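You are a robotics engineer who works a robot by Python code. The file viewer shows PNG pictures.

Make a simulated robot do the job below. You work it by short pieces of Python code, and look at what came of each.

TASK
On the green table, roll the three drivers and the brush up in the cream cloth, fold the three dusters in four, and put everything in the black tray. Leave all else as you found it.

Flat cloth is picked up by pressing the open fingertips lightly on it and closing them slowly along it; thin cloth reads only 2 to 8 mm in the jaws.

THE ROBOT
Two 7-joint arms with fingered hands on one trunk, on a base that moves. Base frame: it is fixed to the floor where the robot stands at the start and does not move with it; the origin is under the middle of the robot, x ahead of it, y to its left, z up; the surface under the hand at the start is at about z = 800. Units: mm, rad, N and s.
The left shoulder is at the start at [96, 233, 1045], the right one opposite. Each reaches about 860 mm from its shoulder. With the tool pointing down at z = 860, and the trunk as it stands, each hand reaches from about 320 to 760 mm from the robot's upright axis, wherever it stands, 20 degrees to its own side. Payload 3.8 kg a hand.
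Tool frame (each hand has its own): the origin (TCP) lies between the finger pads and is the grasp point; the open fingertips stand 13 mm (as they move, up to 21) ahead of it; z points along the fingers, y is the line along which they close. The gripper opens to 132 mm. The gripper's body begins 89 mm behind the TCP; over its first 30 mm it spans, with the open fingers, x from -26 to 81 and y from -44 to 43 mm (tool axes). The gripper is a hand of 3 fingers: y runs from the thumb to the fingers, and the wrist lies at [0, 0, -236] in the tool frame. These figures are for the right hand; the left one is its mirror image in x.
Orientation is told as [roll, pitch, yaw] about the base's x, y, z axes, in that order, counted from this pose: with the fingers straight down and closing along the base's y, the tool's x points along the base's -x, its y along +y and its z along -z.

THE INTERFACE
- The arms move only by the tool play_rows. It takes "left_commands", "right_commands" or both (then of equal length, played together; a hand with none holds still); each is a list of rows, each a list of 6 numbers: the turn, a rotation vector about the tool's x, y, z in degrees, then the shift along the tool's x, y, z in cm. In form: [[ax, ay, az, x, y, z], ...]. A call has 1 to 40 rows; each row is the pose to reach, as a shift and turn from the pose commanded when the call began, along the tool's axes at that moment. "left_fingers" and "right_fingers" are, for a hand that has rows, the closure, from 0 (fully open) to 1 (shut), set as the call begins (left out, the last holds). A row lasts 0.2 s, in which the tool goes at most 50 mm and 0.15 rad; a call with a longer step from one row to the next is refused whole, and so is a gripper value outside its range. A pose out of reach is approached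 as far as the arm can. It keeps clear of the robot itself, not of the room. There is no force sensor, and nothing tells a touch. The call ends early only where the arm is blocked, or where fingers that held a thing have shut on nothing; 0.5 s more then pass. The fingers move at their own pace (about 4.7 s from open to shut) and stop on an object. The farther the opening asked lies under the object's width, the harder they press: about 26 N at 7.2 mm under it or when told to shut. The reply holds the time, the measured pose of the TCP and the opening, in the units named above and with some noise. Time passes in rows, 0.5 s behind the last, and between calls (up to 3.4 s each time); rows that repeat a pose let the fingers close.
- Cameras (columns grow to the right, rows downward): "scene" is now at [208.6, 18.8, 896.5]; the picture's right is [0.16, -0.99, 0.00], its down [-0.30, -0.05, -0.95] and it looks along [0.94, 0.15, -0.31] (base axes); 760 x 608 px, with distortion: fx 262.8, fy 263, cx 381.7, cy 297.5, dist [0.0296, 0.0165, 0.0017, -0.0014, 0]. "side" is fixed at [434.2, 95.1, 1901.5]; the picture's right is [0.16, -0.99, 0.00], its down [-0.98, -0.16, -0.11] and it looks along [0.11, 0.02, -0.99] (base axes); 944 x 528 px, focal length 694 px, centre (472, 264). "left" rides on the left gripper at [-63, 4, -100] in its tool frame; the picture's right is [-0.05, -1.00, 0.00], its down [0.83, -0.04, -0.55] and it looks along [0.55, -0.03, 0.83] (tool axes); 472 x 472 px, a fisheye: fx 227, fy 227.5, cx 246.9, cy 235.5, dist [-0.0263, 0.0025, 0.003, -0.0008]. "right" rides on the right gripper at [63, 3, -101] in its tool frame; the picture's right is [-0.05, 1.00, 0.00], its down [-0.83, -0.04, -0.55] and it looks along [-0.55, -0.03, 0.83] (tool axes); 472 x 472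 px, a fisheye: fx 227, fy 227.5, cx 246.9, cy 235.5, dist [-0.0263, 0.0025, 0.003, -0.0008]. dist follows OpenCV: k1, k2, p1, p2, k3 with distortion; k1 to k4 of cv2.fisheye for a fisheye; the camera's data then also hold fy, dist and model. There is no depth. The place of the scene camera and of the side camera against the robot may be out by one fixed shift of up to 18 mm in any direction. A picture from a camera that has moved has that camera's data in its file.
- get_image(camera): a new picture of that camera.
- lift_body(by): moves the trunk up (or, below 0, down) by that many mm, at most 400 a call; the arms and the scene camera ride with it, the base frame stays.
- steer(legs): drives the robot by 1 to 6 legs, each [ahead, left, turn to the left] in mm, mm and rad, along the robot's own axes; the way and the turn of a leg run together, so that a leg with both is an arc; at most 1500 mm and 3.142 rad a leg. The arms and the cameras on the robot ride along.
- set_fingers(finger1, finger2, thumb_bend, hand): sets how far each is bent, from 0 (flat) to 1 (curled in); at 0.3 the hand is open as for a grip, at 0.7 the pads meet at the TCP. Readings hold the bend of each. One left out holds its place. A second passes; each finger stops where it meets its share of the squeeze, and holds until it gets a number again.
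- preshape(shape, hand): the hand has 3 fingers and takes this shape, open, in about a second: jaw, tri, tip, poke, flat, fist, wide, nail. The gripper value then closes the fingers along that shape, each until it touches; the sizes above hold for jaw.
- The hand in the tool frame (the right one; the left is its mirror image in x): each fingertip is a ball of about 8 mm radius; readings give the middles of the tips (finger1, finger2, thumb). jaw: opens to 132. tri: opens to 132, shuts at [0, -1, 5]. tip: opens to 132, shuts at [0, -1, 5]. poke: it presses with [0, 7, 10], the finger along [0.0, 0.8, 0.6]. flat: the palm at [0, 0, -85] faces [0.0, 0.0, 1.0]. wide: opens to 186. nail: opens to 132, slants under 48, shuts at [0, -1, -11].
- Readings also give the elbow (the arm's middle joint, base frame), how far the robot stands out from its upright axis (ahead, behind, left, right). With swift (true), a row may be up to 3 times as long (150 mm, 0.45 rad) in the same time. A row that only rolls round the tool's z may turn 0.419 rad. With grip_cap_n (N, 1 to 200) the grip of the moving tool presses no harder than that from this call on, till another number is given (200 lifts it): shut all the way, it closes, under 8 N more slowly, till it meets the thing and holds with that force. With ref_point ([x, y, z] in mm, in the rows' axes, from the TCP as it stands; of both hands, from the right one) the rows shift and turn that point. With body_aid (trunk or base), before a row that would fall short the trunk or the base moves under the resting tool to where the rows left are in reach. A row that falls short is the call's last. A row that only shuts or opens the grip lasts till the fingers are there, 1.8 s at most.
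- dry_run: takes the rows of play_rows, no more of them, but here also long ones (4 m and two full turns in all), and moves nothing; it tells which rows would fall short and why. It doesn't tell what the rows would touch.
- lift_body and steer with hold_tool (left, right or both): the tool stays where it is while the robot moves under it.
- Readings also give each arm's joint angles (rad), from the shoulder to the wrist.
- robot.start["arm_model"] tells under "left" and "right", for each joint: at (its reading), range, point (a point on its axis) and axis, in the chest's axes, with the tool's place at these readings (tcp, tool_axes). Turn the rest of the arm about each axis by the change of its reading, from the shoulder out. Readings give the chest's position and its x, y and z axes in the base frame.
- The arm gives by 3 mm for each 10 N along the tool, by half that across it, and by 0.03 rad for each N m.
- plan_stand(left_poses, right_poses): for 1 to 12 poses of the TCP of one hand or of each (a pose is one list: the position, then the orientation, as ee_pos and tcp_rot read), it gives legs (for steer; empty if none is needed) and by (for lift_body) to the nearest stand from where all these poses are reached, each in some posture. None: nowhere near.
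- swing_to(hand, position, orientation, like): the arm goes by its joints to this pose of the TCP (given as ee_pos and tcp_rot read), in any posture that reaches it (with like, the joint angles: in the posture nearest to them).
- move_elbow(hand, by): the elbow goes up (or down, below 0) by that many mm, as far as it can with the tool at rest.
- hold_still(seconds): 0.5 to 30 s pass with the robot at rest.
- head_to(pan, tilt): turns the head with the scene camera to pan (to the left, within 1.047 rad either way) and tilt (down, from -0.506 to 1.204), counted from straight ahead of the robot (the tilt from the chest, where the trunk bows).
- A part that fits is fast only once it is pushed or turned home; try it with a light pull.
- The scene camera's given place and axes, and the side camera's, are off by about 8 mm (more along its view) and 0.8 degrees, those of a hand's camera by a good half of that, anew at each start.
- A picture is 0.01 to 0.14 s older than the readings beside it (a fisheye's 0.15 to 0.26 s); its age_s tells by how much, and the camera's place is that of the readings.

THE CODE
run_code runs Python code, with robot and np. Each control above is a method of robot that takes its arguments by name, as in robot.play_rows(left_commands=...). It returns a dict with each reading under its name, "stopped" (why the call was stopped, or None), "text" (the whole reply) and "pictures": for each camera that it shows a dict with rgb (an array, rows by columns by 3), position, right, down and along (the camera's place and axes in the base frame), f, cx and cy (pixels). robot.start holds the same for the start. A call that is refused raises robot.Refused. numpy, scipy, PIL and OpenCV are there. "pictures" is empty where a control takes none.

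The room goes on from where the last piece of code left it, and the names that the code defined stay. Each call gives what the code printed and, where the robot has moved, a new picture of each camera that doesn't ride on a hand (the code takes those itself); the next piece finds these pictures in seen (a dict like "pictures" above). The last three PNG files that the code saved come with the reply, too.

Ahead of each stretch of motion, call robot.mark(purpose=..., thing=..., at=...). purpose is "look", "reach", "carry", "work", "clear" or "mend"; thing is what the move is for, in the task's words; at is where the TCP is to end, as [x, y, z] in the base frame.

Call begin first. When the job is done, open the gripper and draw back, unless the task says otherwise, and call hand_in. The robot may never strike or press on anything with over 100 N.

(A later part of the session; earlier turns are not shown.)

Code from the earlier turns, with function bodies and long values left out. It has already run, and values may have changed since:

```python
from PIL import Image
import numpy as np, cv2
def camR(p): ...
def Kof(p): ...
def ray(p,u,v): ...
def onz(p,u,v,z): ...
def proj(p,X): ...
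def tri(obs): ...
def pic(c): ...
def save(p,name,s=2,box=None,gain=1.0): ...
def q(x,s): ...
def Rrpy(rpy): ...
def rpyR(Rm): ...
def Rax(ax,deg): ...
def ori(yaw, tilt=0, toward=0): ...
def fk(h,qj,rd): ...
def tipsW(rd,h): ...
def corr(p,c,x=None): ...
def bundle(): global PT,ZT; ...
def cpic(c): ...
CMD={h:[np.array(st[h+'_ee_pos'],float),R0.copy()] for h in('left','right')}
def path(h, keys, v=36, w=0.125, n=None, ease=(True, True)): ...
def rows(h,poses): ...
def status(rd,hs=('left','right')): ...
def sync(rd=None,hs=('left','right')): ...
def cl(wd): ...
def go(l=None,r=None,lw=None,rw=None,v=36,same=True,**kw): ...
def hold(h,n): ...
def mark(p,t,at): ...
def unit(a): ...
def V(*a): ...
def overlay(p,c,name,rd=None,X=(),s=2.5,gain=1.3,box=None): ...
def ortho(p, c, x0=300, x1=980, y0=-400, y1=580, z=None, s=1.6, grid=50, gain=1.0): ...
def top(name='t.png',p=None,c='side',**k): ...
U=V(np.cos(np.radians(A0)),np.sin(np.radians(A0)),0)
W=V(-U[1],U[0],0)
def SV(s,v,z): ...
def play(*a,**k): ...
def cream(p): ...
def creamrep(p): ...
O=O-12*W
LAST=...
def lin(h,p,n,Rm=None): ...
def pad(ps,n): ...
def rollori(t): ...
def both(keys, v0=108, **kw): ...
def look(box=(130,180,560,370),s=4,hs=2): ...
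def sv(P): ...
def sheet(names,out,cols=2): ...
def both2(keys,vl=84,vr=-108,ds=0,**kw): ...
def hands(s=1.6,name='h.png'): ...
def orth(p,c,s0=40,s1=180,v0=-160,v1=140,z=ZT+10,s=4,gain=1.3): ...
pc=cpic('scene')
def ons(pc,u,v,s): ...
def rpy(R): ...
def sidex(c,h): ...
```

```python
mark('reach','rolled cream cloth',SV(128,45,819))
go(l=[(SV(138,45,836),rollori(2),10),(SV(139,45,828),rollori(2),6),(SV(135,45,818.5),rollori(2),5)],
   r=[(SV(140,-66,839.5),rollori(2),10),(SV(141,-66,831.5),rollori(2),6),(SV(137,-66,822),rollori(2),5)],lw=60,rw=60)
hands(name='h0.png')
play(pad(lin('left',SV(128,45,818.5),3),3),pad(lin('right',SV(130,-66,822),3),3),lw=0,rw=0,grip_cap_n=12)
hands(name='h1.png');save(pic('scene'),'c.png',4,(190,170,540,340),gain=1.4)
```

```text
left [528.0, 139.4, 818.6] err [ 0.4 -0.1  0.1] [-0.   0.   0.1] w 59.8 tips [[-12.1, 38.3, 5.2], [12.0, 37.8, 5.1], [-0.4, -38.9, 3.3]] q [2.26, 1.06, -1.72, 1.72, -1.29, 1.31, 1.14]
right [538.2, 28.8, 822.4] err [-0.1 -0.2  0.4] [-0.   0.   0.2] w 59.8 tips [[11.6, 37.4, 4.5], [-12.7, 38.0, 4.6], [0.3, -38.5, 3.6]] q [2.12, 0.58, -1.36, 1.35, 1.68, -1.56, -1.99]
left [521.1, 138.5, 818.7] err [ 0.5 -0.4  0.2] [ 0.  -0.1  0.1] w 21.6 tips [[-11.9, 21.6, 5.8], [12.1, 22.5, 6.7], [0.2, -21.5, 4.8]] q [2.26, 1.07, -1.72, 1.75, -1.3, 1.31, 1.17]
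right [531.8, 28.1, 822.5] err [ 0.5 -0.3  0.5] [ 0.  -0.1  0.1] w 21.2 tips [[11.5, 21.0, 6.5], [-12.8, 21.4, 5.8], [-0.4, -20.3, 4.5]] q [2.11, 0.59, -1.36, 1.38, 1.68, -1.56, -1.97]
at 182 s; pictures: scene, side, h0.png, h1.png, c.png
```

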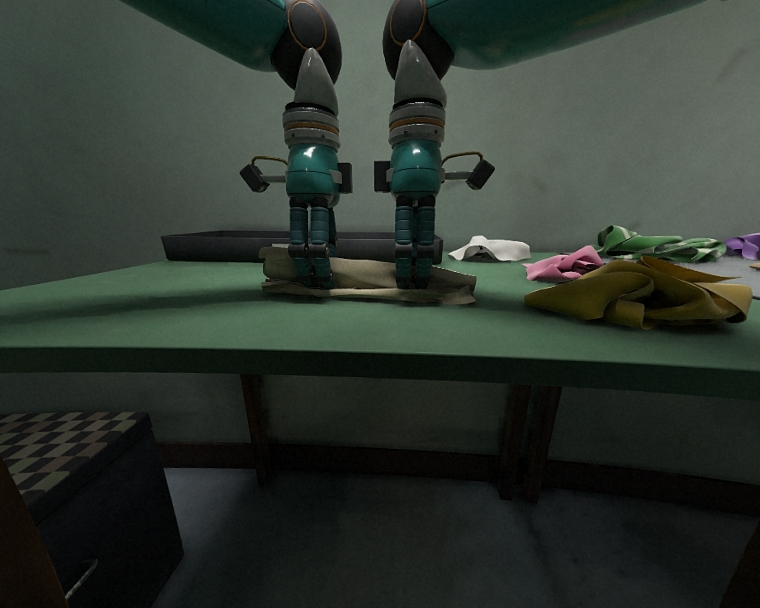

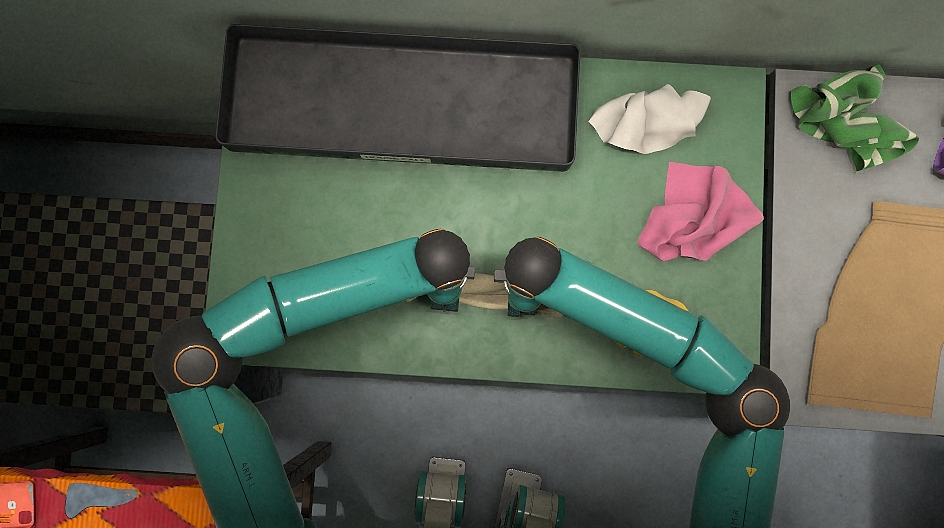

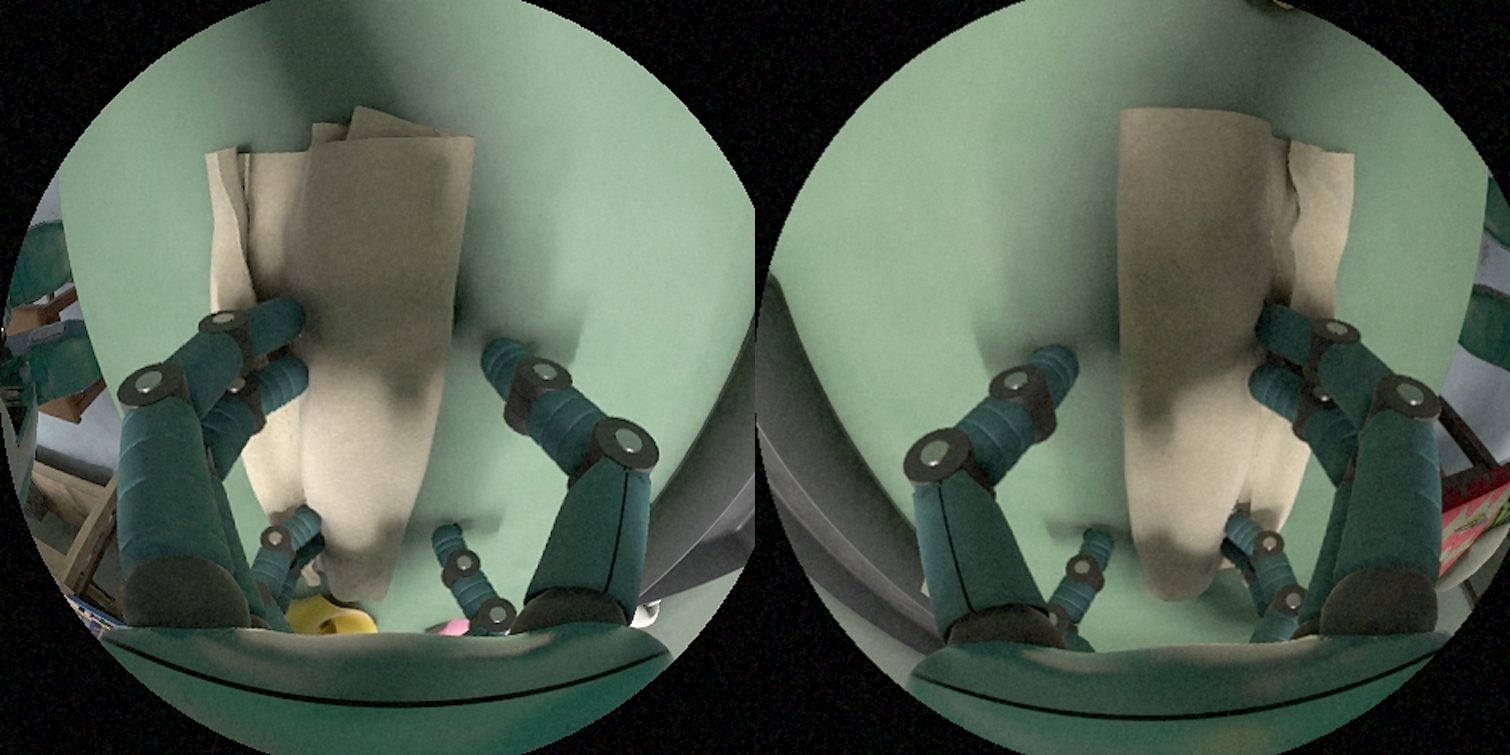

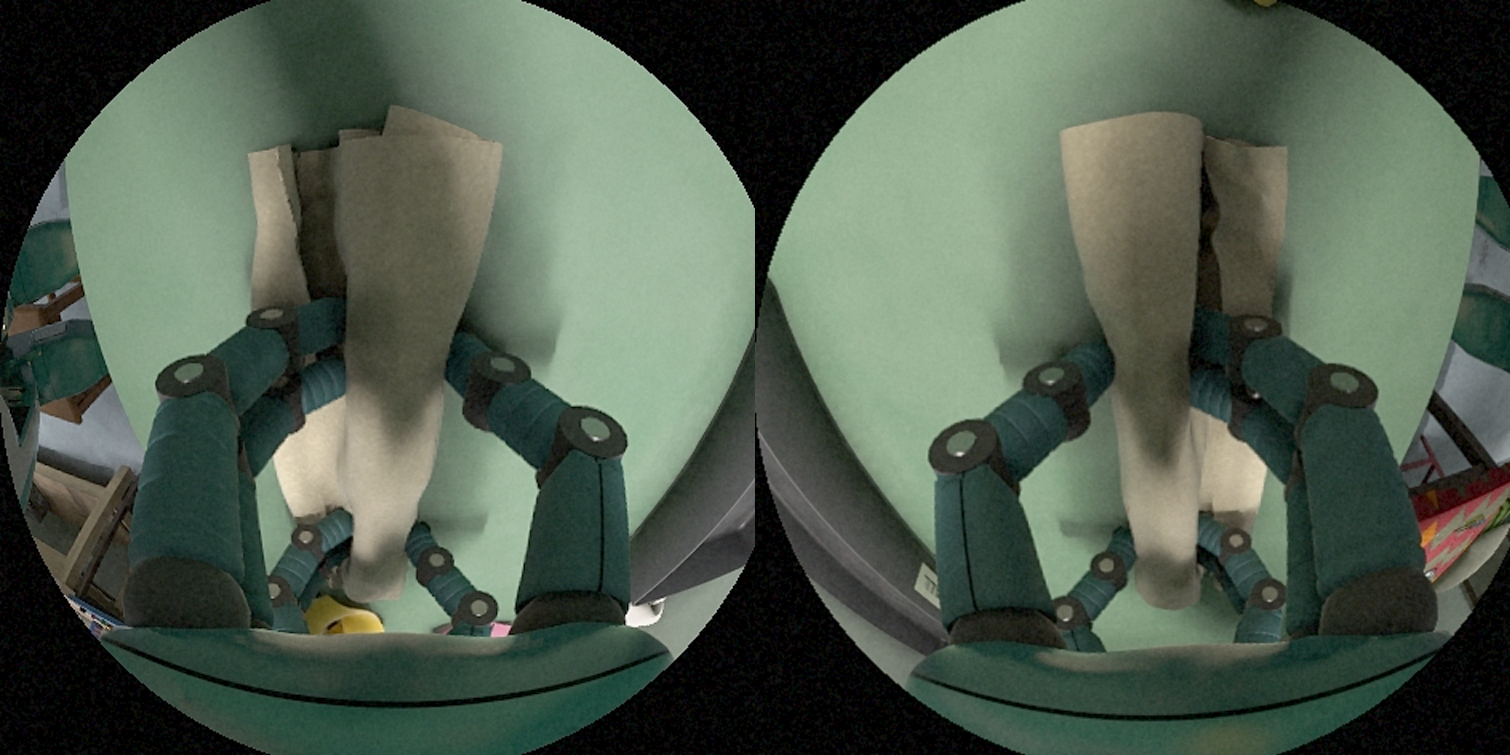

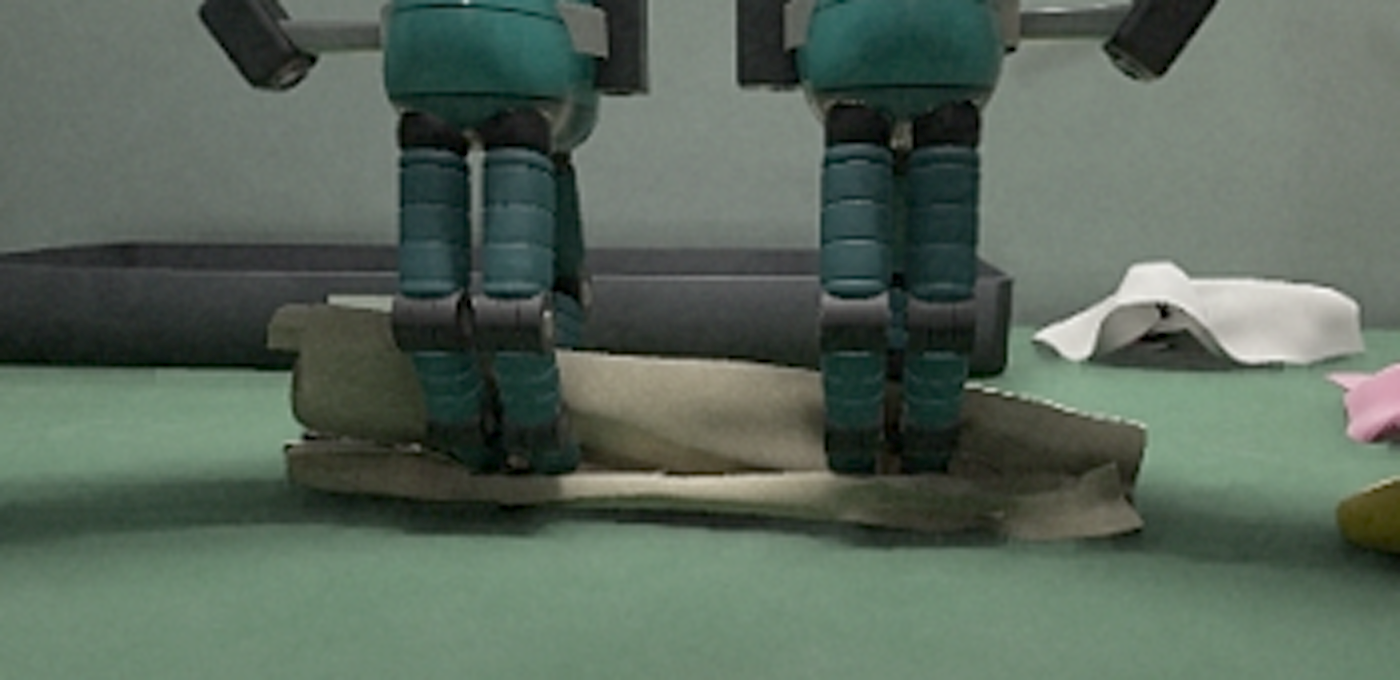

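```python
mark('carry','rolled cream cloth',SV(150,45,925))
go(l=[(SV(128,45,835),rollori(2),8),(SV(134,45,885),rollori(0),16),(SV(150,45,925),rollori(-4),18)],
   r=[(SV(130,-66,838.5),rollori(2),8),(SV(136,-66,888.5),rollori(0),16),(SV(152,-66,928.5),rollori(-4),18)])
hands(name='h1.png');save(pic('scene'),'c.png',4,(210,140,540,340),gain=1.5)
```

```text
left [542.9, 140.5, 925.4] err [ 0.4 -0.2  0.4] [-0.1 -0.1  0.1] w 4.4 tips [[-11.6, 3.6, 2.8], [11.2, 4.5, 4.3], [-0.2, -7.9, 1.1]] q [2.44, 1.12, -1.66, 1.7, -1.24, 1.46, 1.13]
right [553.9, 30.4, 928.6] err [0.6 0.2 0.1] [-0.2  0.1 -0. ] w 8.4 tips [[12.9, 2.2, 4.1], [-11.7, 2.7, 3.6], [0.5, -18.0, 3.2]] q [2.3, 0.61, -1.32, 1.31, 1.74, -1.66, -2.0]
at 187 s; pictures: scene, side, h1.png, c.png
```

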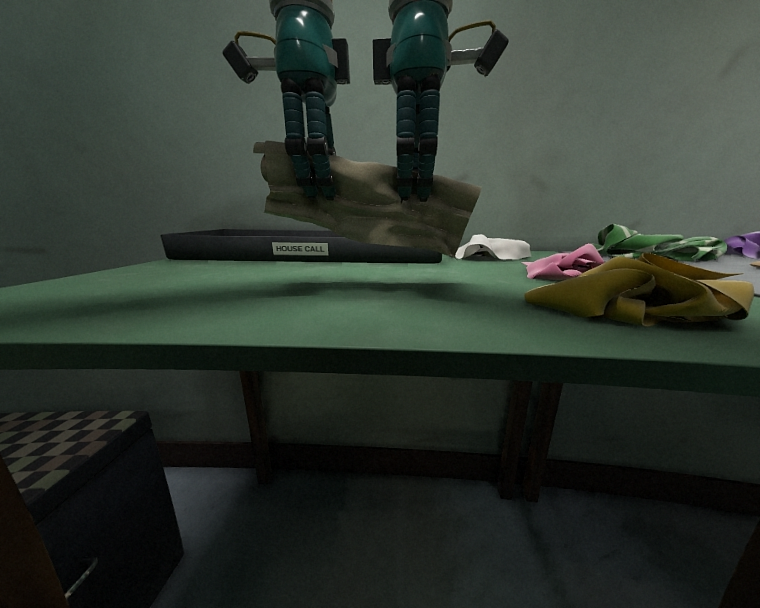

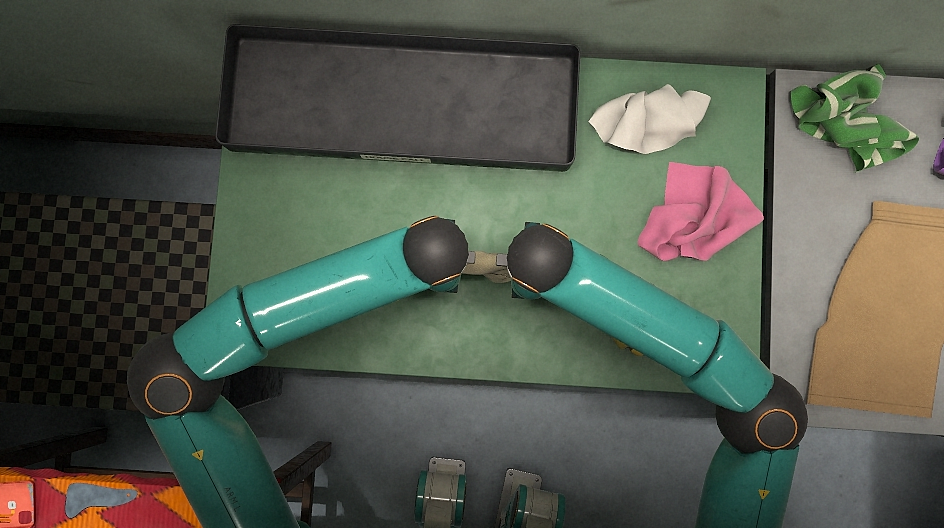

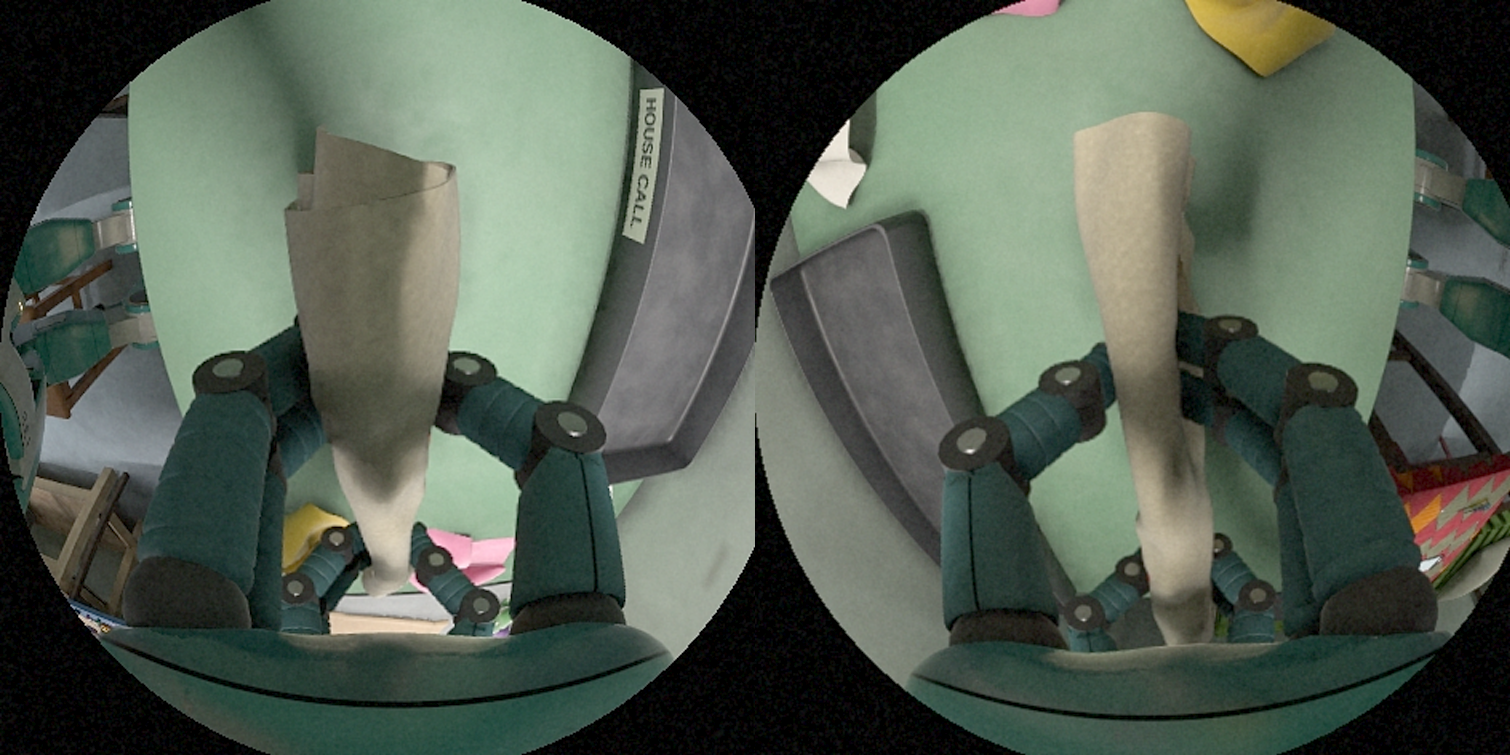

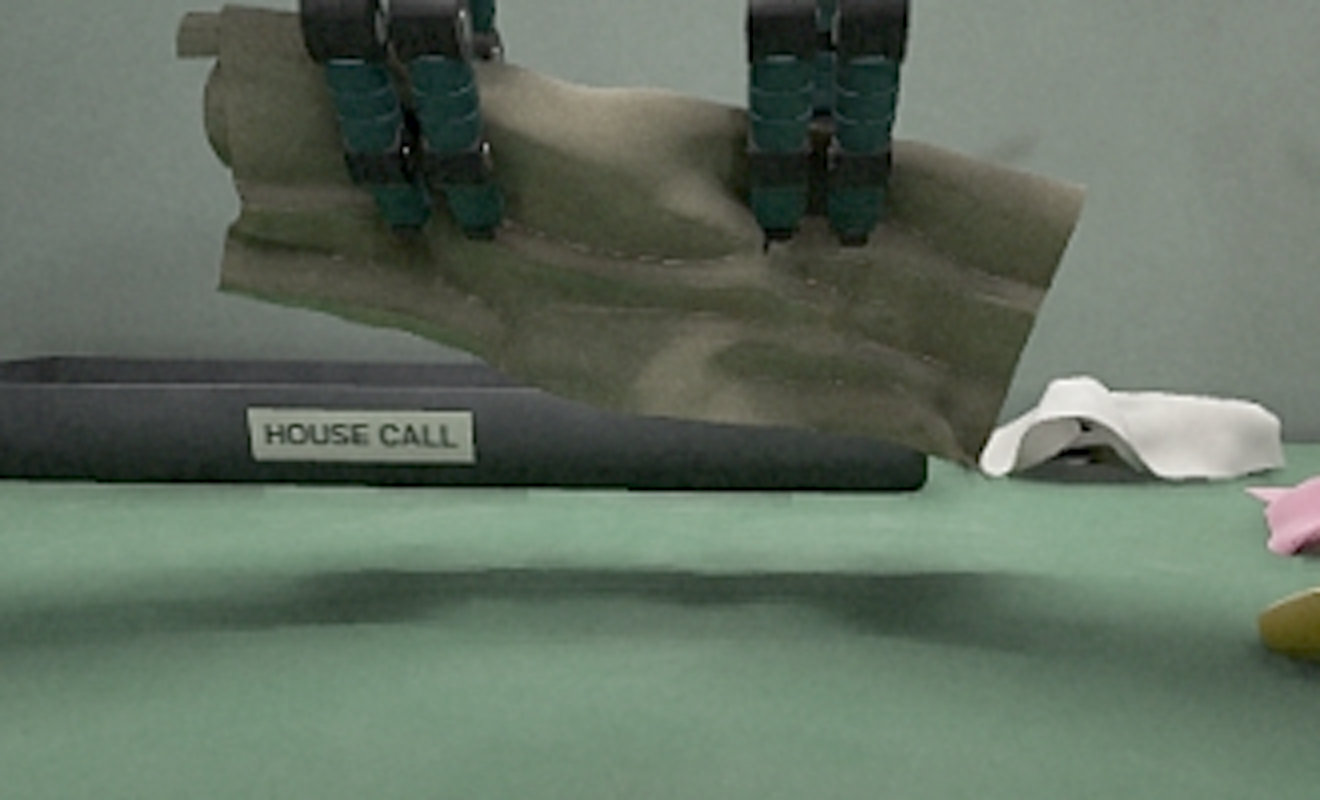

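```python
mark('carry','rolled cream cloth',V(655,193,925))
LAST=robot.steer(legs=[[125,10,0.08]]);sync(LAST);status(LAST);print(LAST['robot x, y, heading'],LAST['chest position'],LAST['stands out'])
hands(name='h1.png');top('t.png',s=1.3)
```

```text
left [655.1, 196.1, 925.3] err [0. 0. 0.] [0. 0. 0.] w 4.4 tips [[-11.6, 3.6, 2.8], [11.6, 4.9, 3.3], [-0.2, -7.9, 1.1]] q [2.44, 1.12, -1.66, 1.7, -1.24, 1.46, 1.13]
right [674.5, 87.2, 928.3] err [0. 0. 0.] [0. 0. 0.] w 8.2 tips [[12.9, 2.2, 4.1], [-11.7, 2.7, 3.6], [0.5, -18.0, 3.2]] q [2.3, 0.61, -1.32, 1.31, 1.74, -1.66, -2.0]
[126.0, 14.0, 0.078] [174.3, 18.5, 1033.7] [610.0, 280.0, 460.0, 310.0]
at 195 s; pictures: scene, side, h1.png, t.png
```

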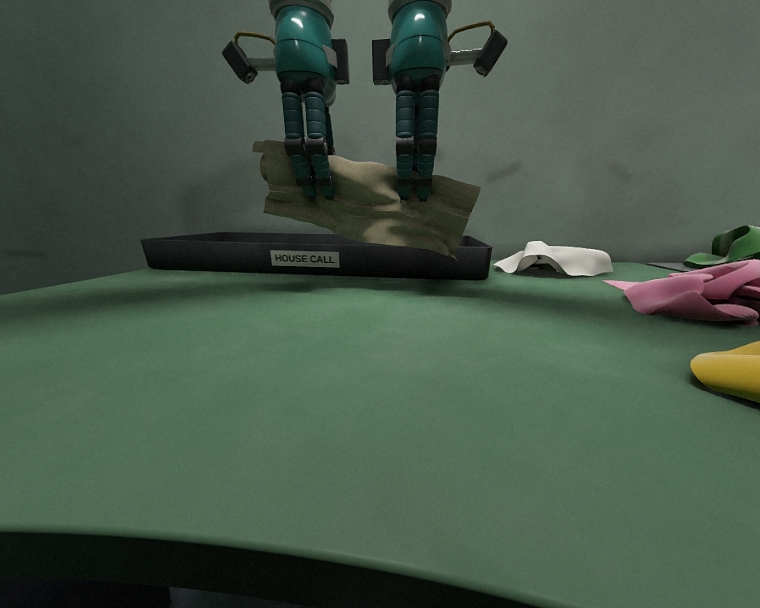

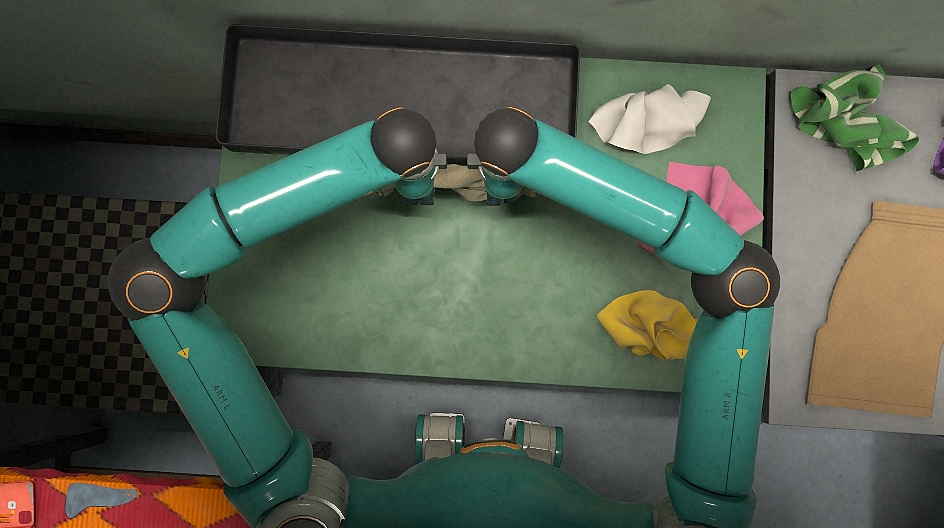

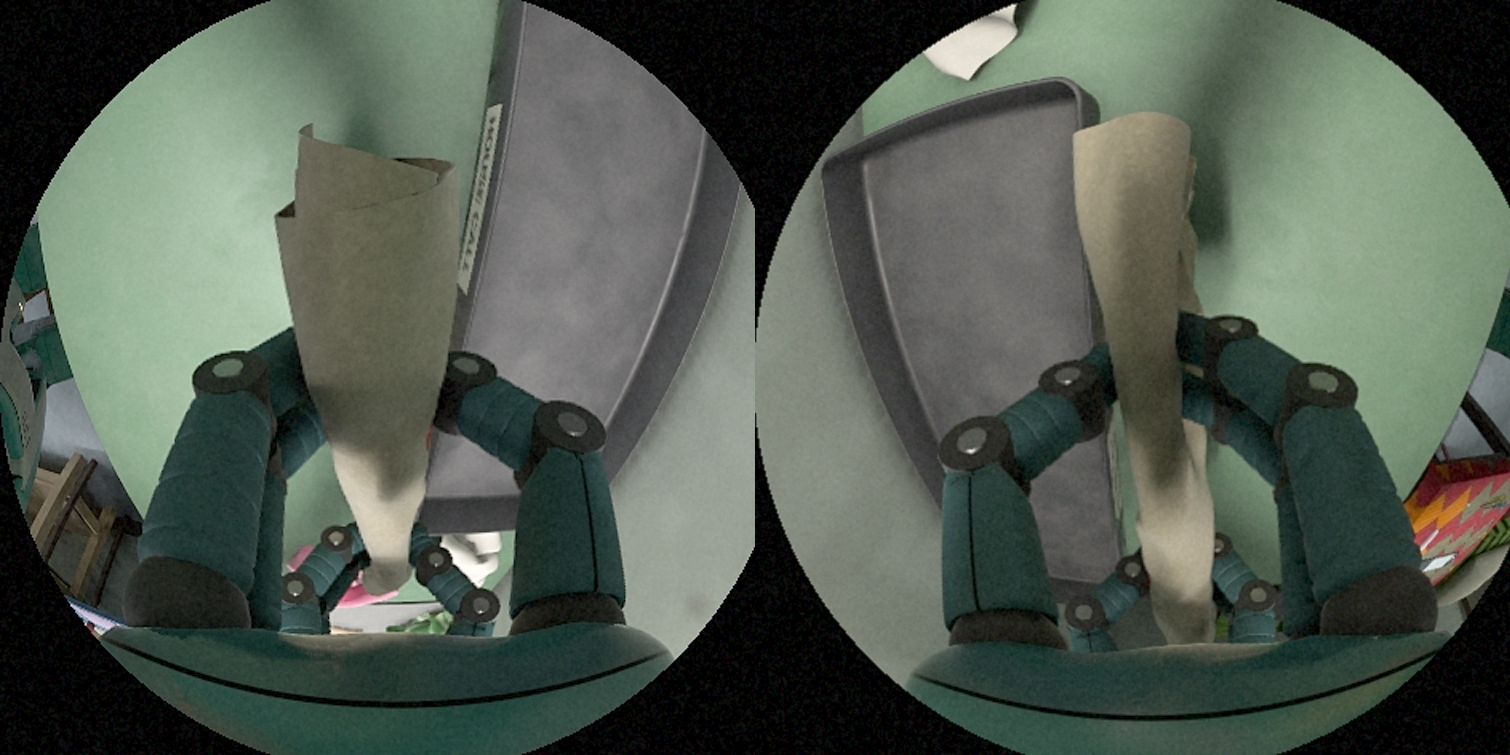

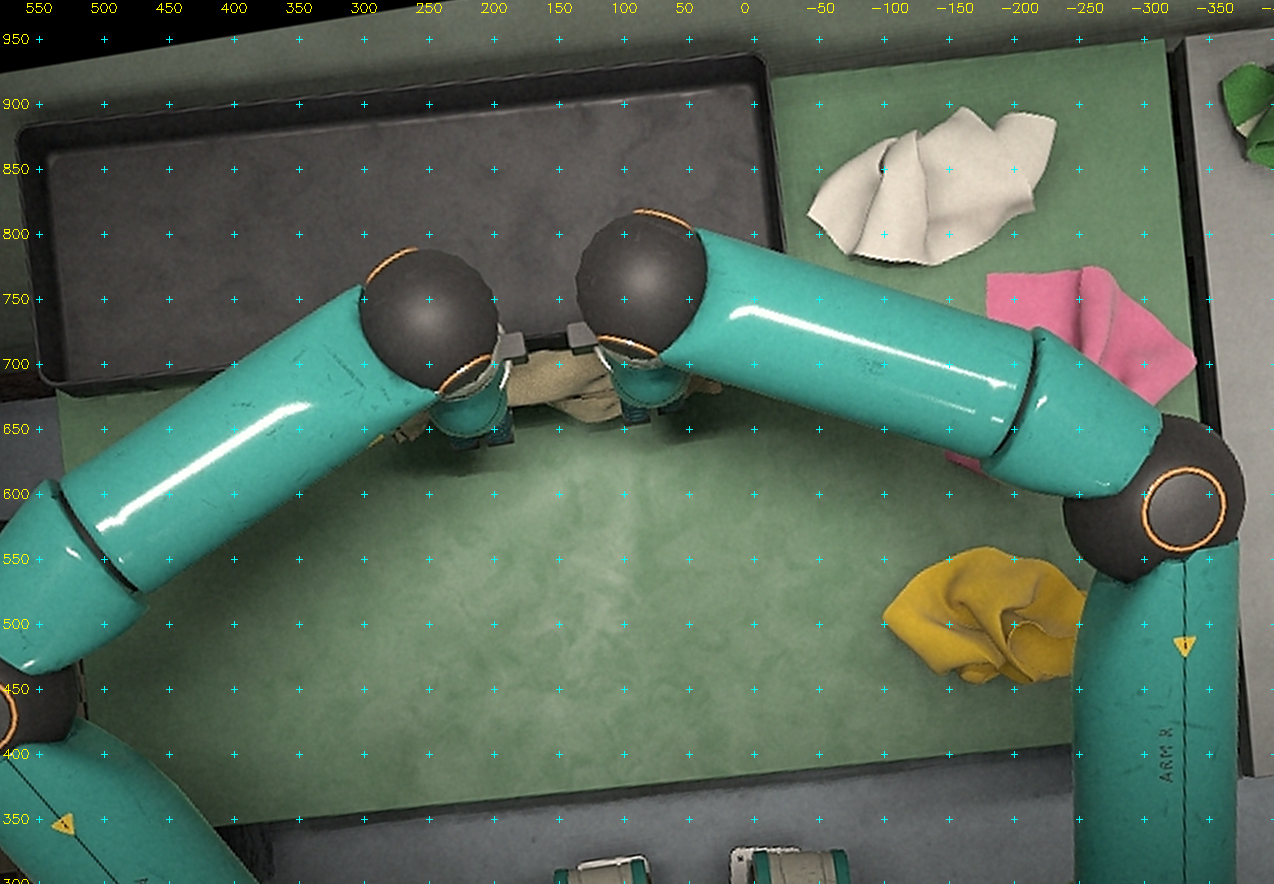

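```python
save(pic('left'),'a.png',6,(170,190,330,350),gain=1.8);save(pic('right'),'b.png',6,(180,180,340,340),gain=1.8);sheet(['a.png','b.png'],'h.png')
save(pic('scene'),'c.png',5,(230,120,510,290),gain=1.8)
p=pic('scene'); print({k:v for k,v in p.items() if k!='rgb'})
```

```text
{'position': array([331.4,  49.2, 895.4]), 'right': array([ 0.2, -1. ,  0. ]), 'down': array([-0.3, -0.1, -1. ]), 'along': array([ 0.9,  0.2, -0.3]), 'f': 262.8, 'cx': 381.7, 'cy': 297.5, 'fy': 263.0, 'dist': array([ 0.,  0.,  0., -0.,  0.]), 'model': 'radial', 'age_s': 0.096}
at 203 s; pictures: h.png, c.png
```

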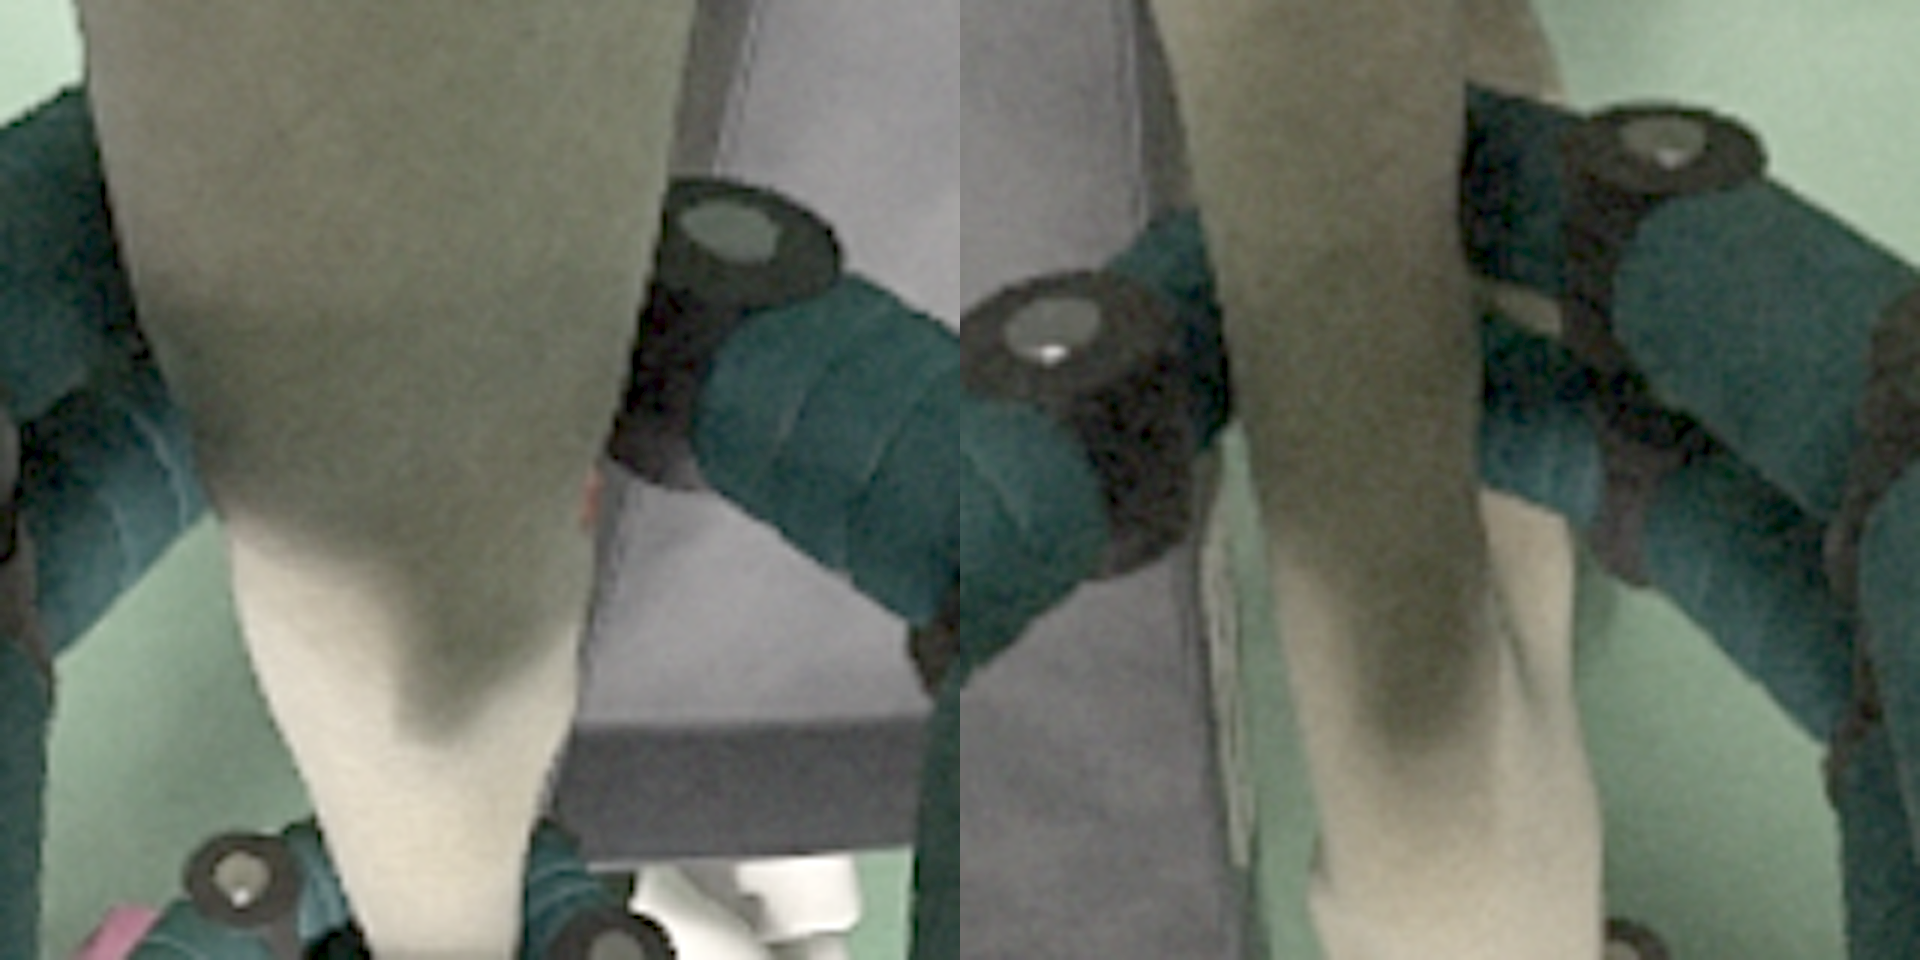

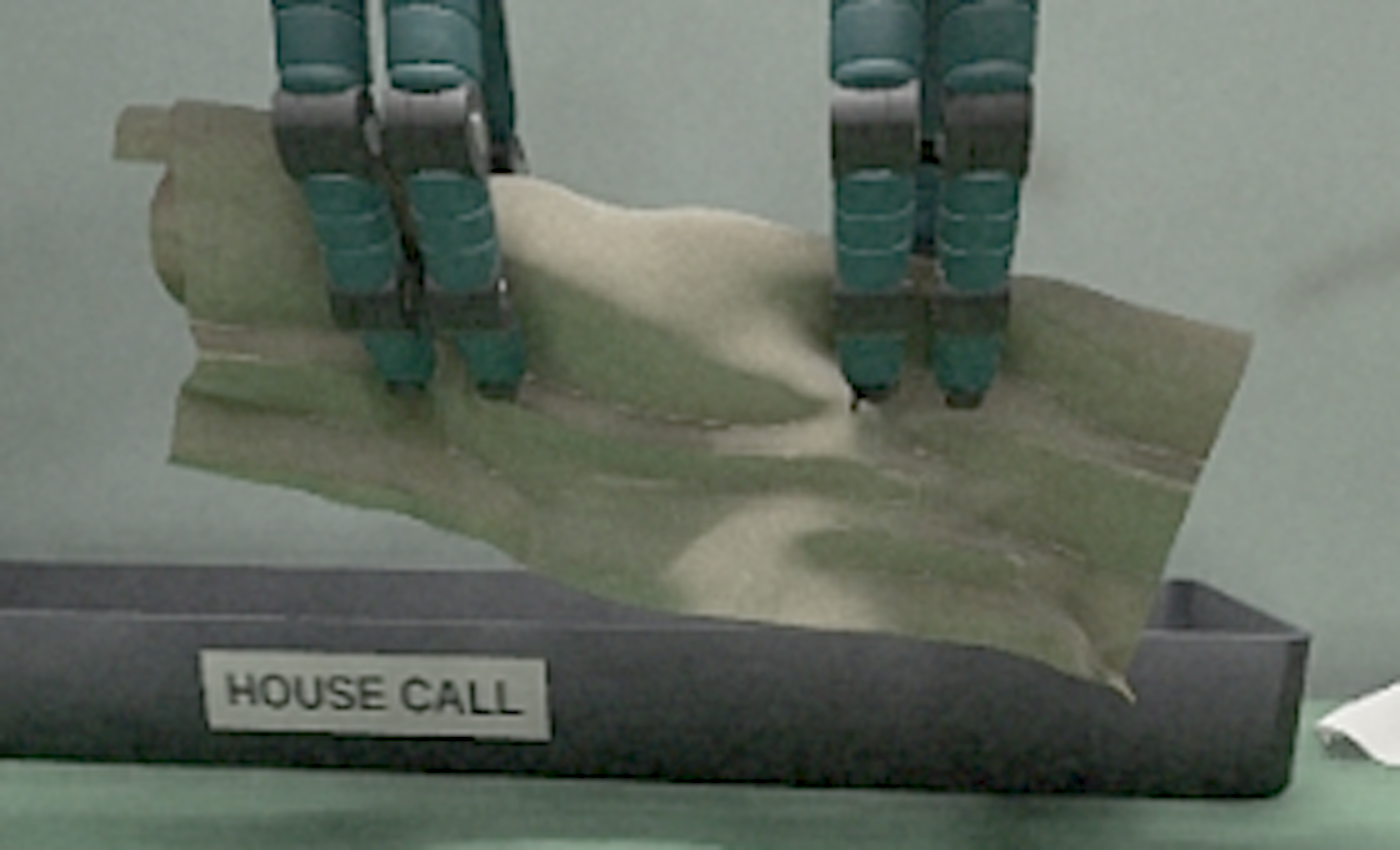

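```python
def rk(keys,vl=82,vr=-29):
    return dict(l=[(SV(k[0],vl,k[1]),rollori(k[2]),k[3]) for k in keys],r=[(SV(k[0]+2,vr,k[1]+3.5+k[4]),rollori(k[2]),k[3]) for k in keys])
print(sv(CMD['left'][0]),sv(CMD['right'][0]))
K=[(300,950,-9,18,6),(370,952,-17,22,8),(422,915,-22,18,8),(424,878,-20,14,8),(400,848,-12,11,4),(374,825,-4,9,0)]
go(**rk(K),dry=True)
go(**rk(K+[(402,828,-10,9,0)]),dry=True)
```

```text
[266.6  91.4 925.3] [277.3 -18.7 928.3]
every row is in reach
left fingertips at the last pose, as now bent (base frame): [[758.0, 207.0, 822.0], [759.0, 183.0, 822.0], [771.0, 196.0, 825.0]]
right fingertips at the last pose, as now bent (base frame): [[773.0, 73.0, 823.0], [769.0, 96.0, 825.0], [792.0, 86.0, 827.0]]
every row is in reach
left fingertips at the last pose, as now bent (base frame): [[787.0, 209.0, 825.0], [788.0, 185.0, 824.0], [799.0, 198.0, 829.0]]
right fingertips at the last pose, as now bent (base frame): [[801.0, 75.0, 826.0], [797.0, 99.0, 828.0], [820.0, 88.0, 832.0]]
at 207 s; pictures: scene, side
```

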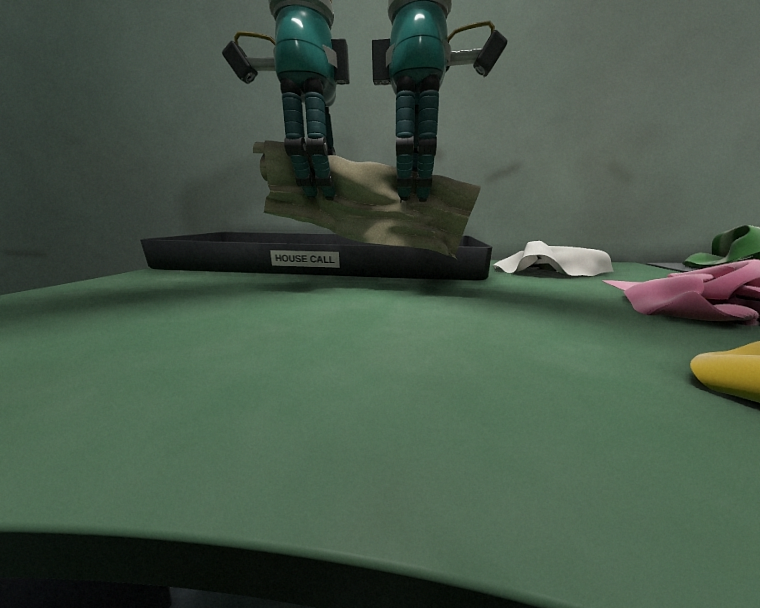

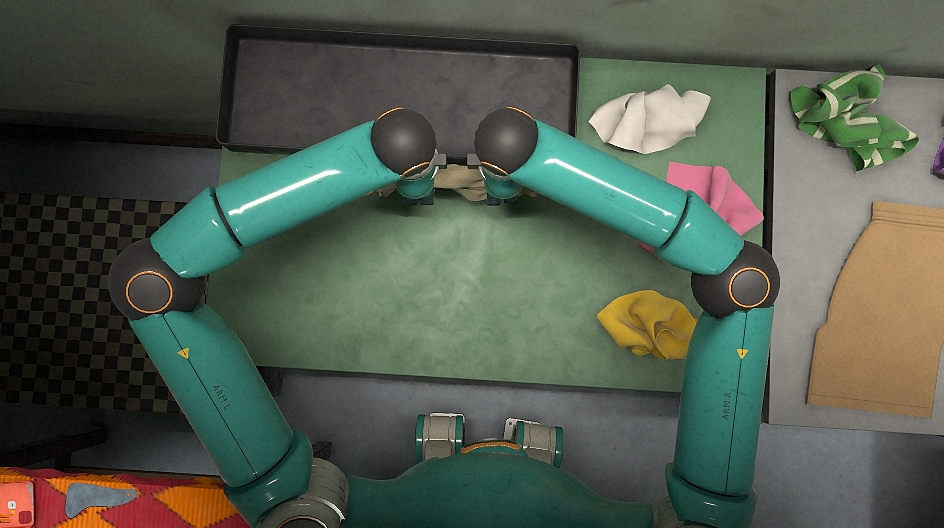

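```python
mark('carry','rolled cream cloth',SV(374,82,826))
K[-1]=(374,826,-4,9,0)
go(**rk(K))
hands(name='h1.png');save(pic('scene'),'c.png',4,(210,140,540,340),gain=1.5)
```

```text
left [762.8, 194.6, 825.8] err [-0.2 -0.5 -0.2] [-0.3 -0.2 -0.1] w 4.4 tips [[-12.0, 2.8, 2.8], [12.2, 4.0, 2.6], [-0.2, -7.9, 1.1]] q [2.21, 0.85, -1.66, 1.19, -1.32, 1.35, 0.79]
right [774.2, 84.5, 833.5] err [ 0.5 -0.1  4. ] [ 0.3 -0.4 -0.3] w 6.0 tips [[11.9, 0.7, 4.3], [-11.9, 1.6, 2.5], [0.5, -17.4, 2.9]] q [2.15, 0.41, -1.35, 0.79, 1.58, -1.54, -2.29]
at 215 s; pictures: scene, side, h1.png, c.png
```

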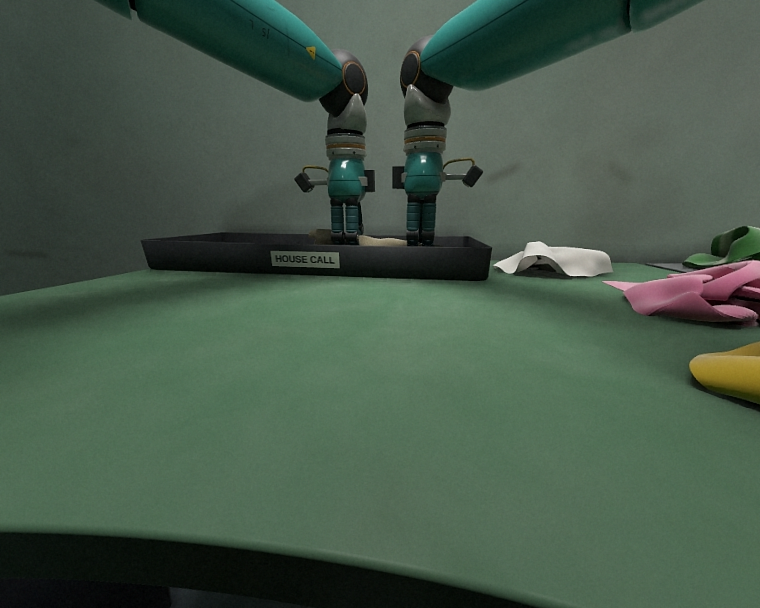

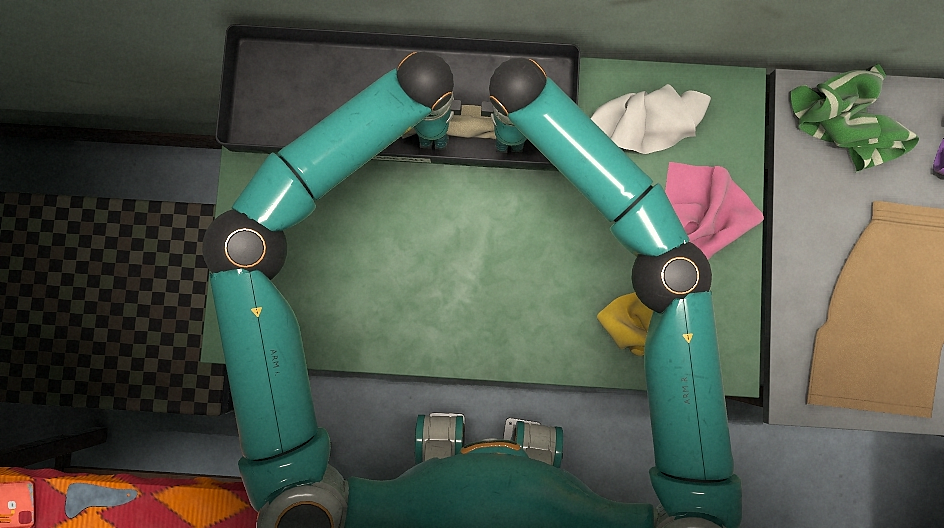

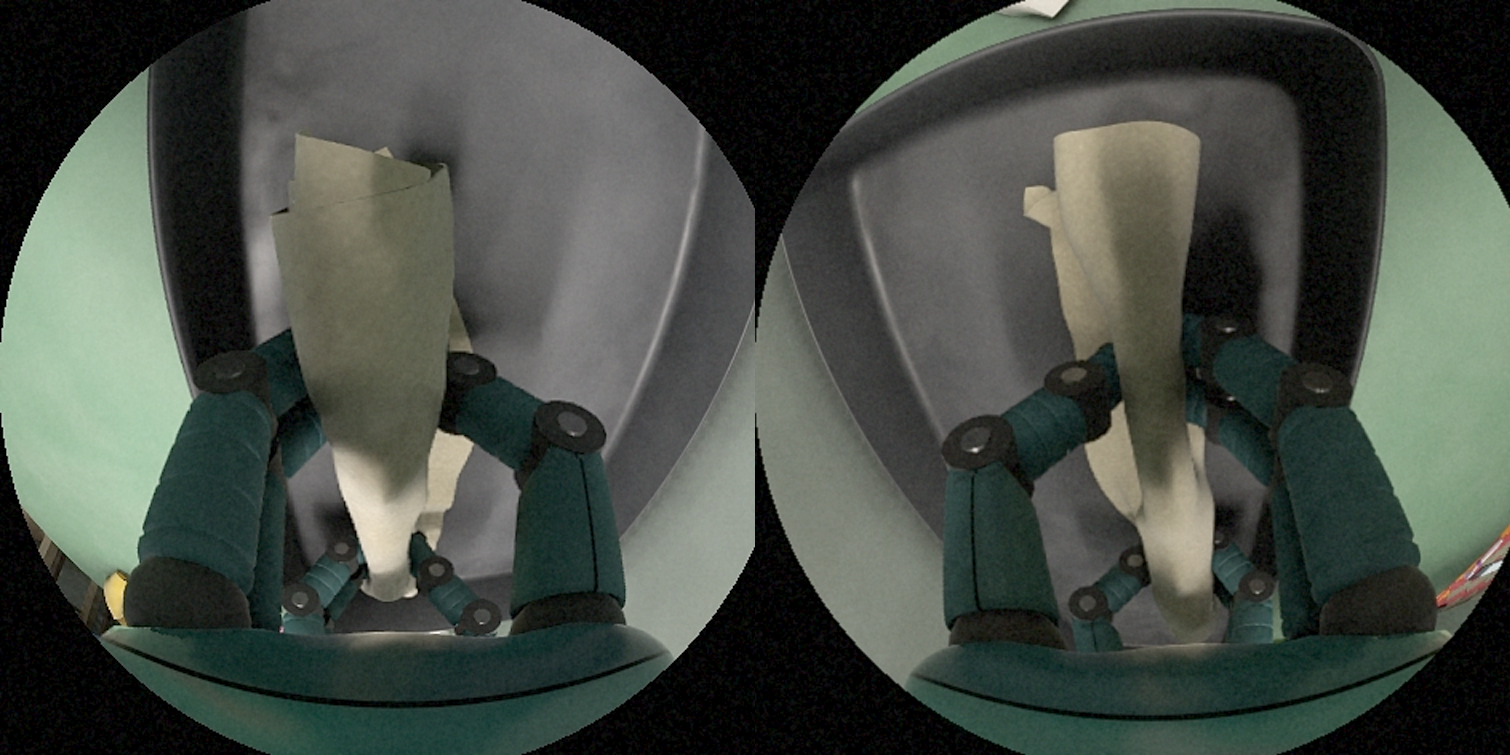

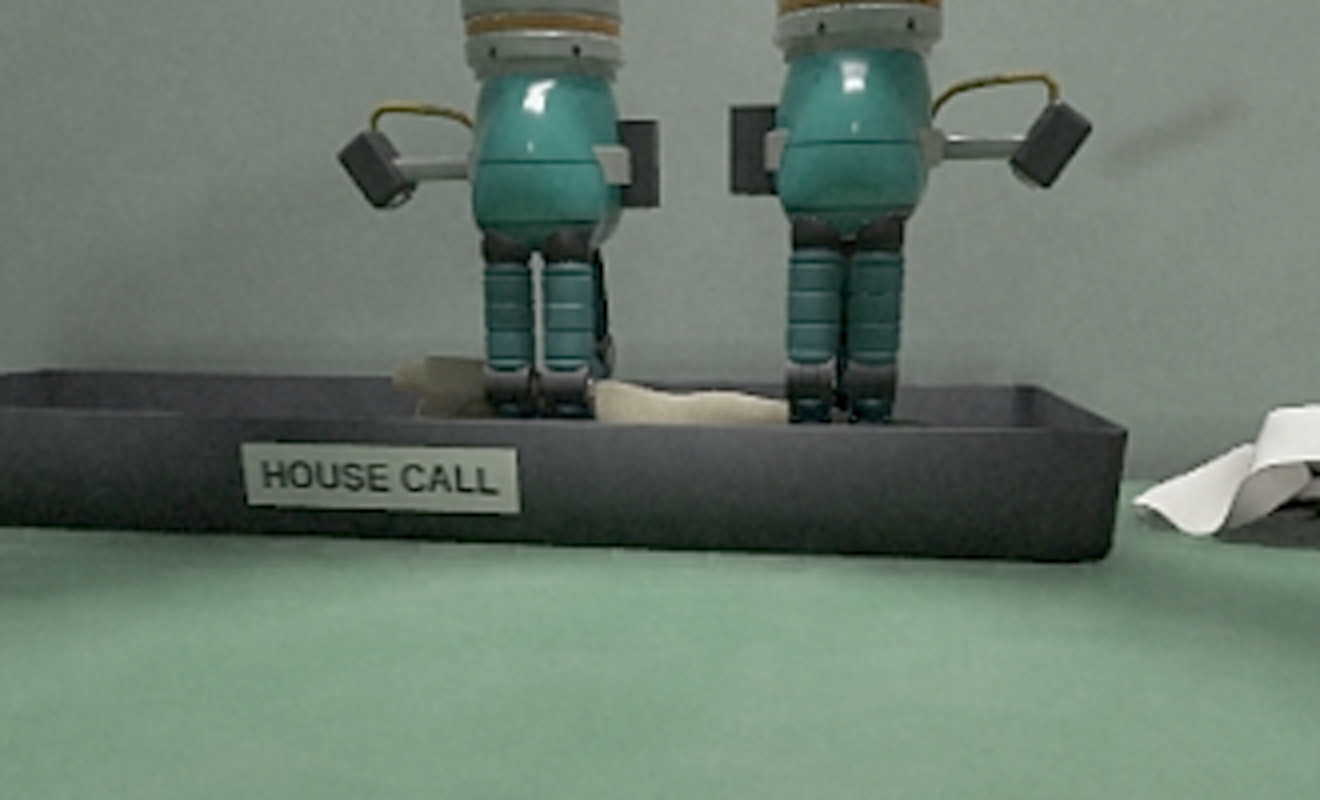

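```python
mark('clear','rolled cream cloth',SV(398,82,828))
play(pad(lin('left',SV(398,82,827),9,rollori(-8)),1),pad(lin('right',SV(399,-29,834),9,rollori(-8)),1),lw=50,rw=50)
hands(name='h1.png')
```

```text
left [787.1, 196.9, 826.8] err [ 0.2 -0.1 -0.2] [-0.1 -0.  -0.1] w 49.2 tips [[-12.6, 33.6, 6.3], [11.7, 32.8, 4.5], [0.0, -33.8, 4.3]] q [2.21, 0.82, -1.66, 1.14, -1.36, 1.31, 0.77]
right [796.1, 86.8, 833.9] err [-0.5  0.4 -0.1] [-0.1  0.1  0.1] w 50.2 tips [[12.0, 33.0, 5.9], [-11.6, 32.4, 4.4], [0.0, -34.3, 4.0]] q [2.16, 0.37, -1.36, 0.7, 1.54, -1.49, -2.34]
at 217 s; pictures: scene, side, h1.png
```

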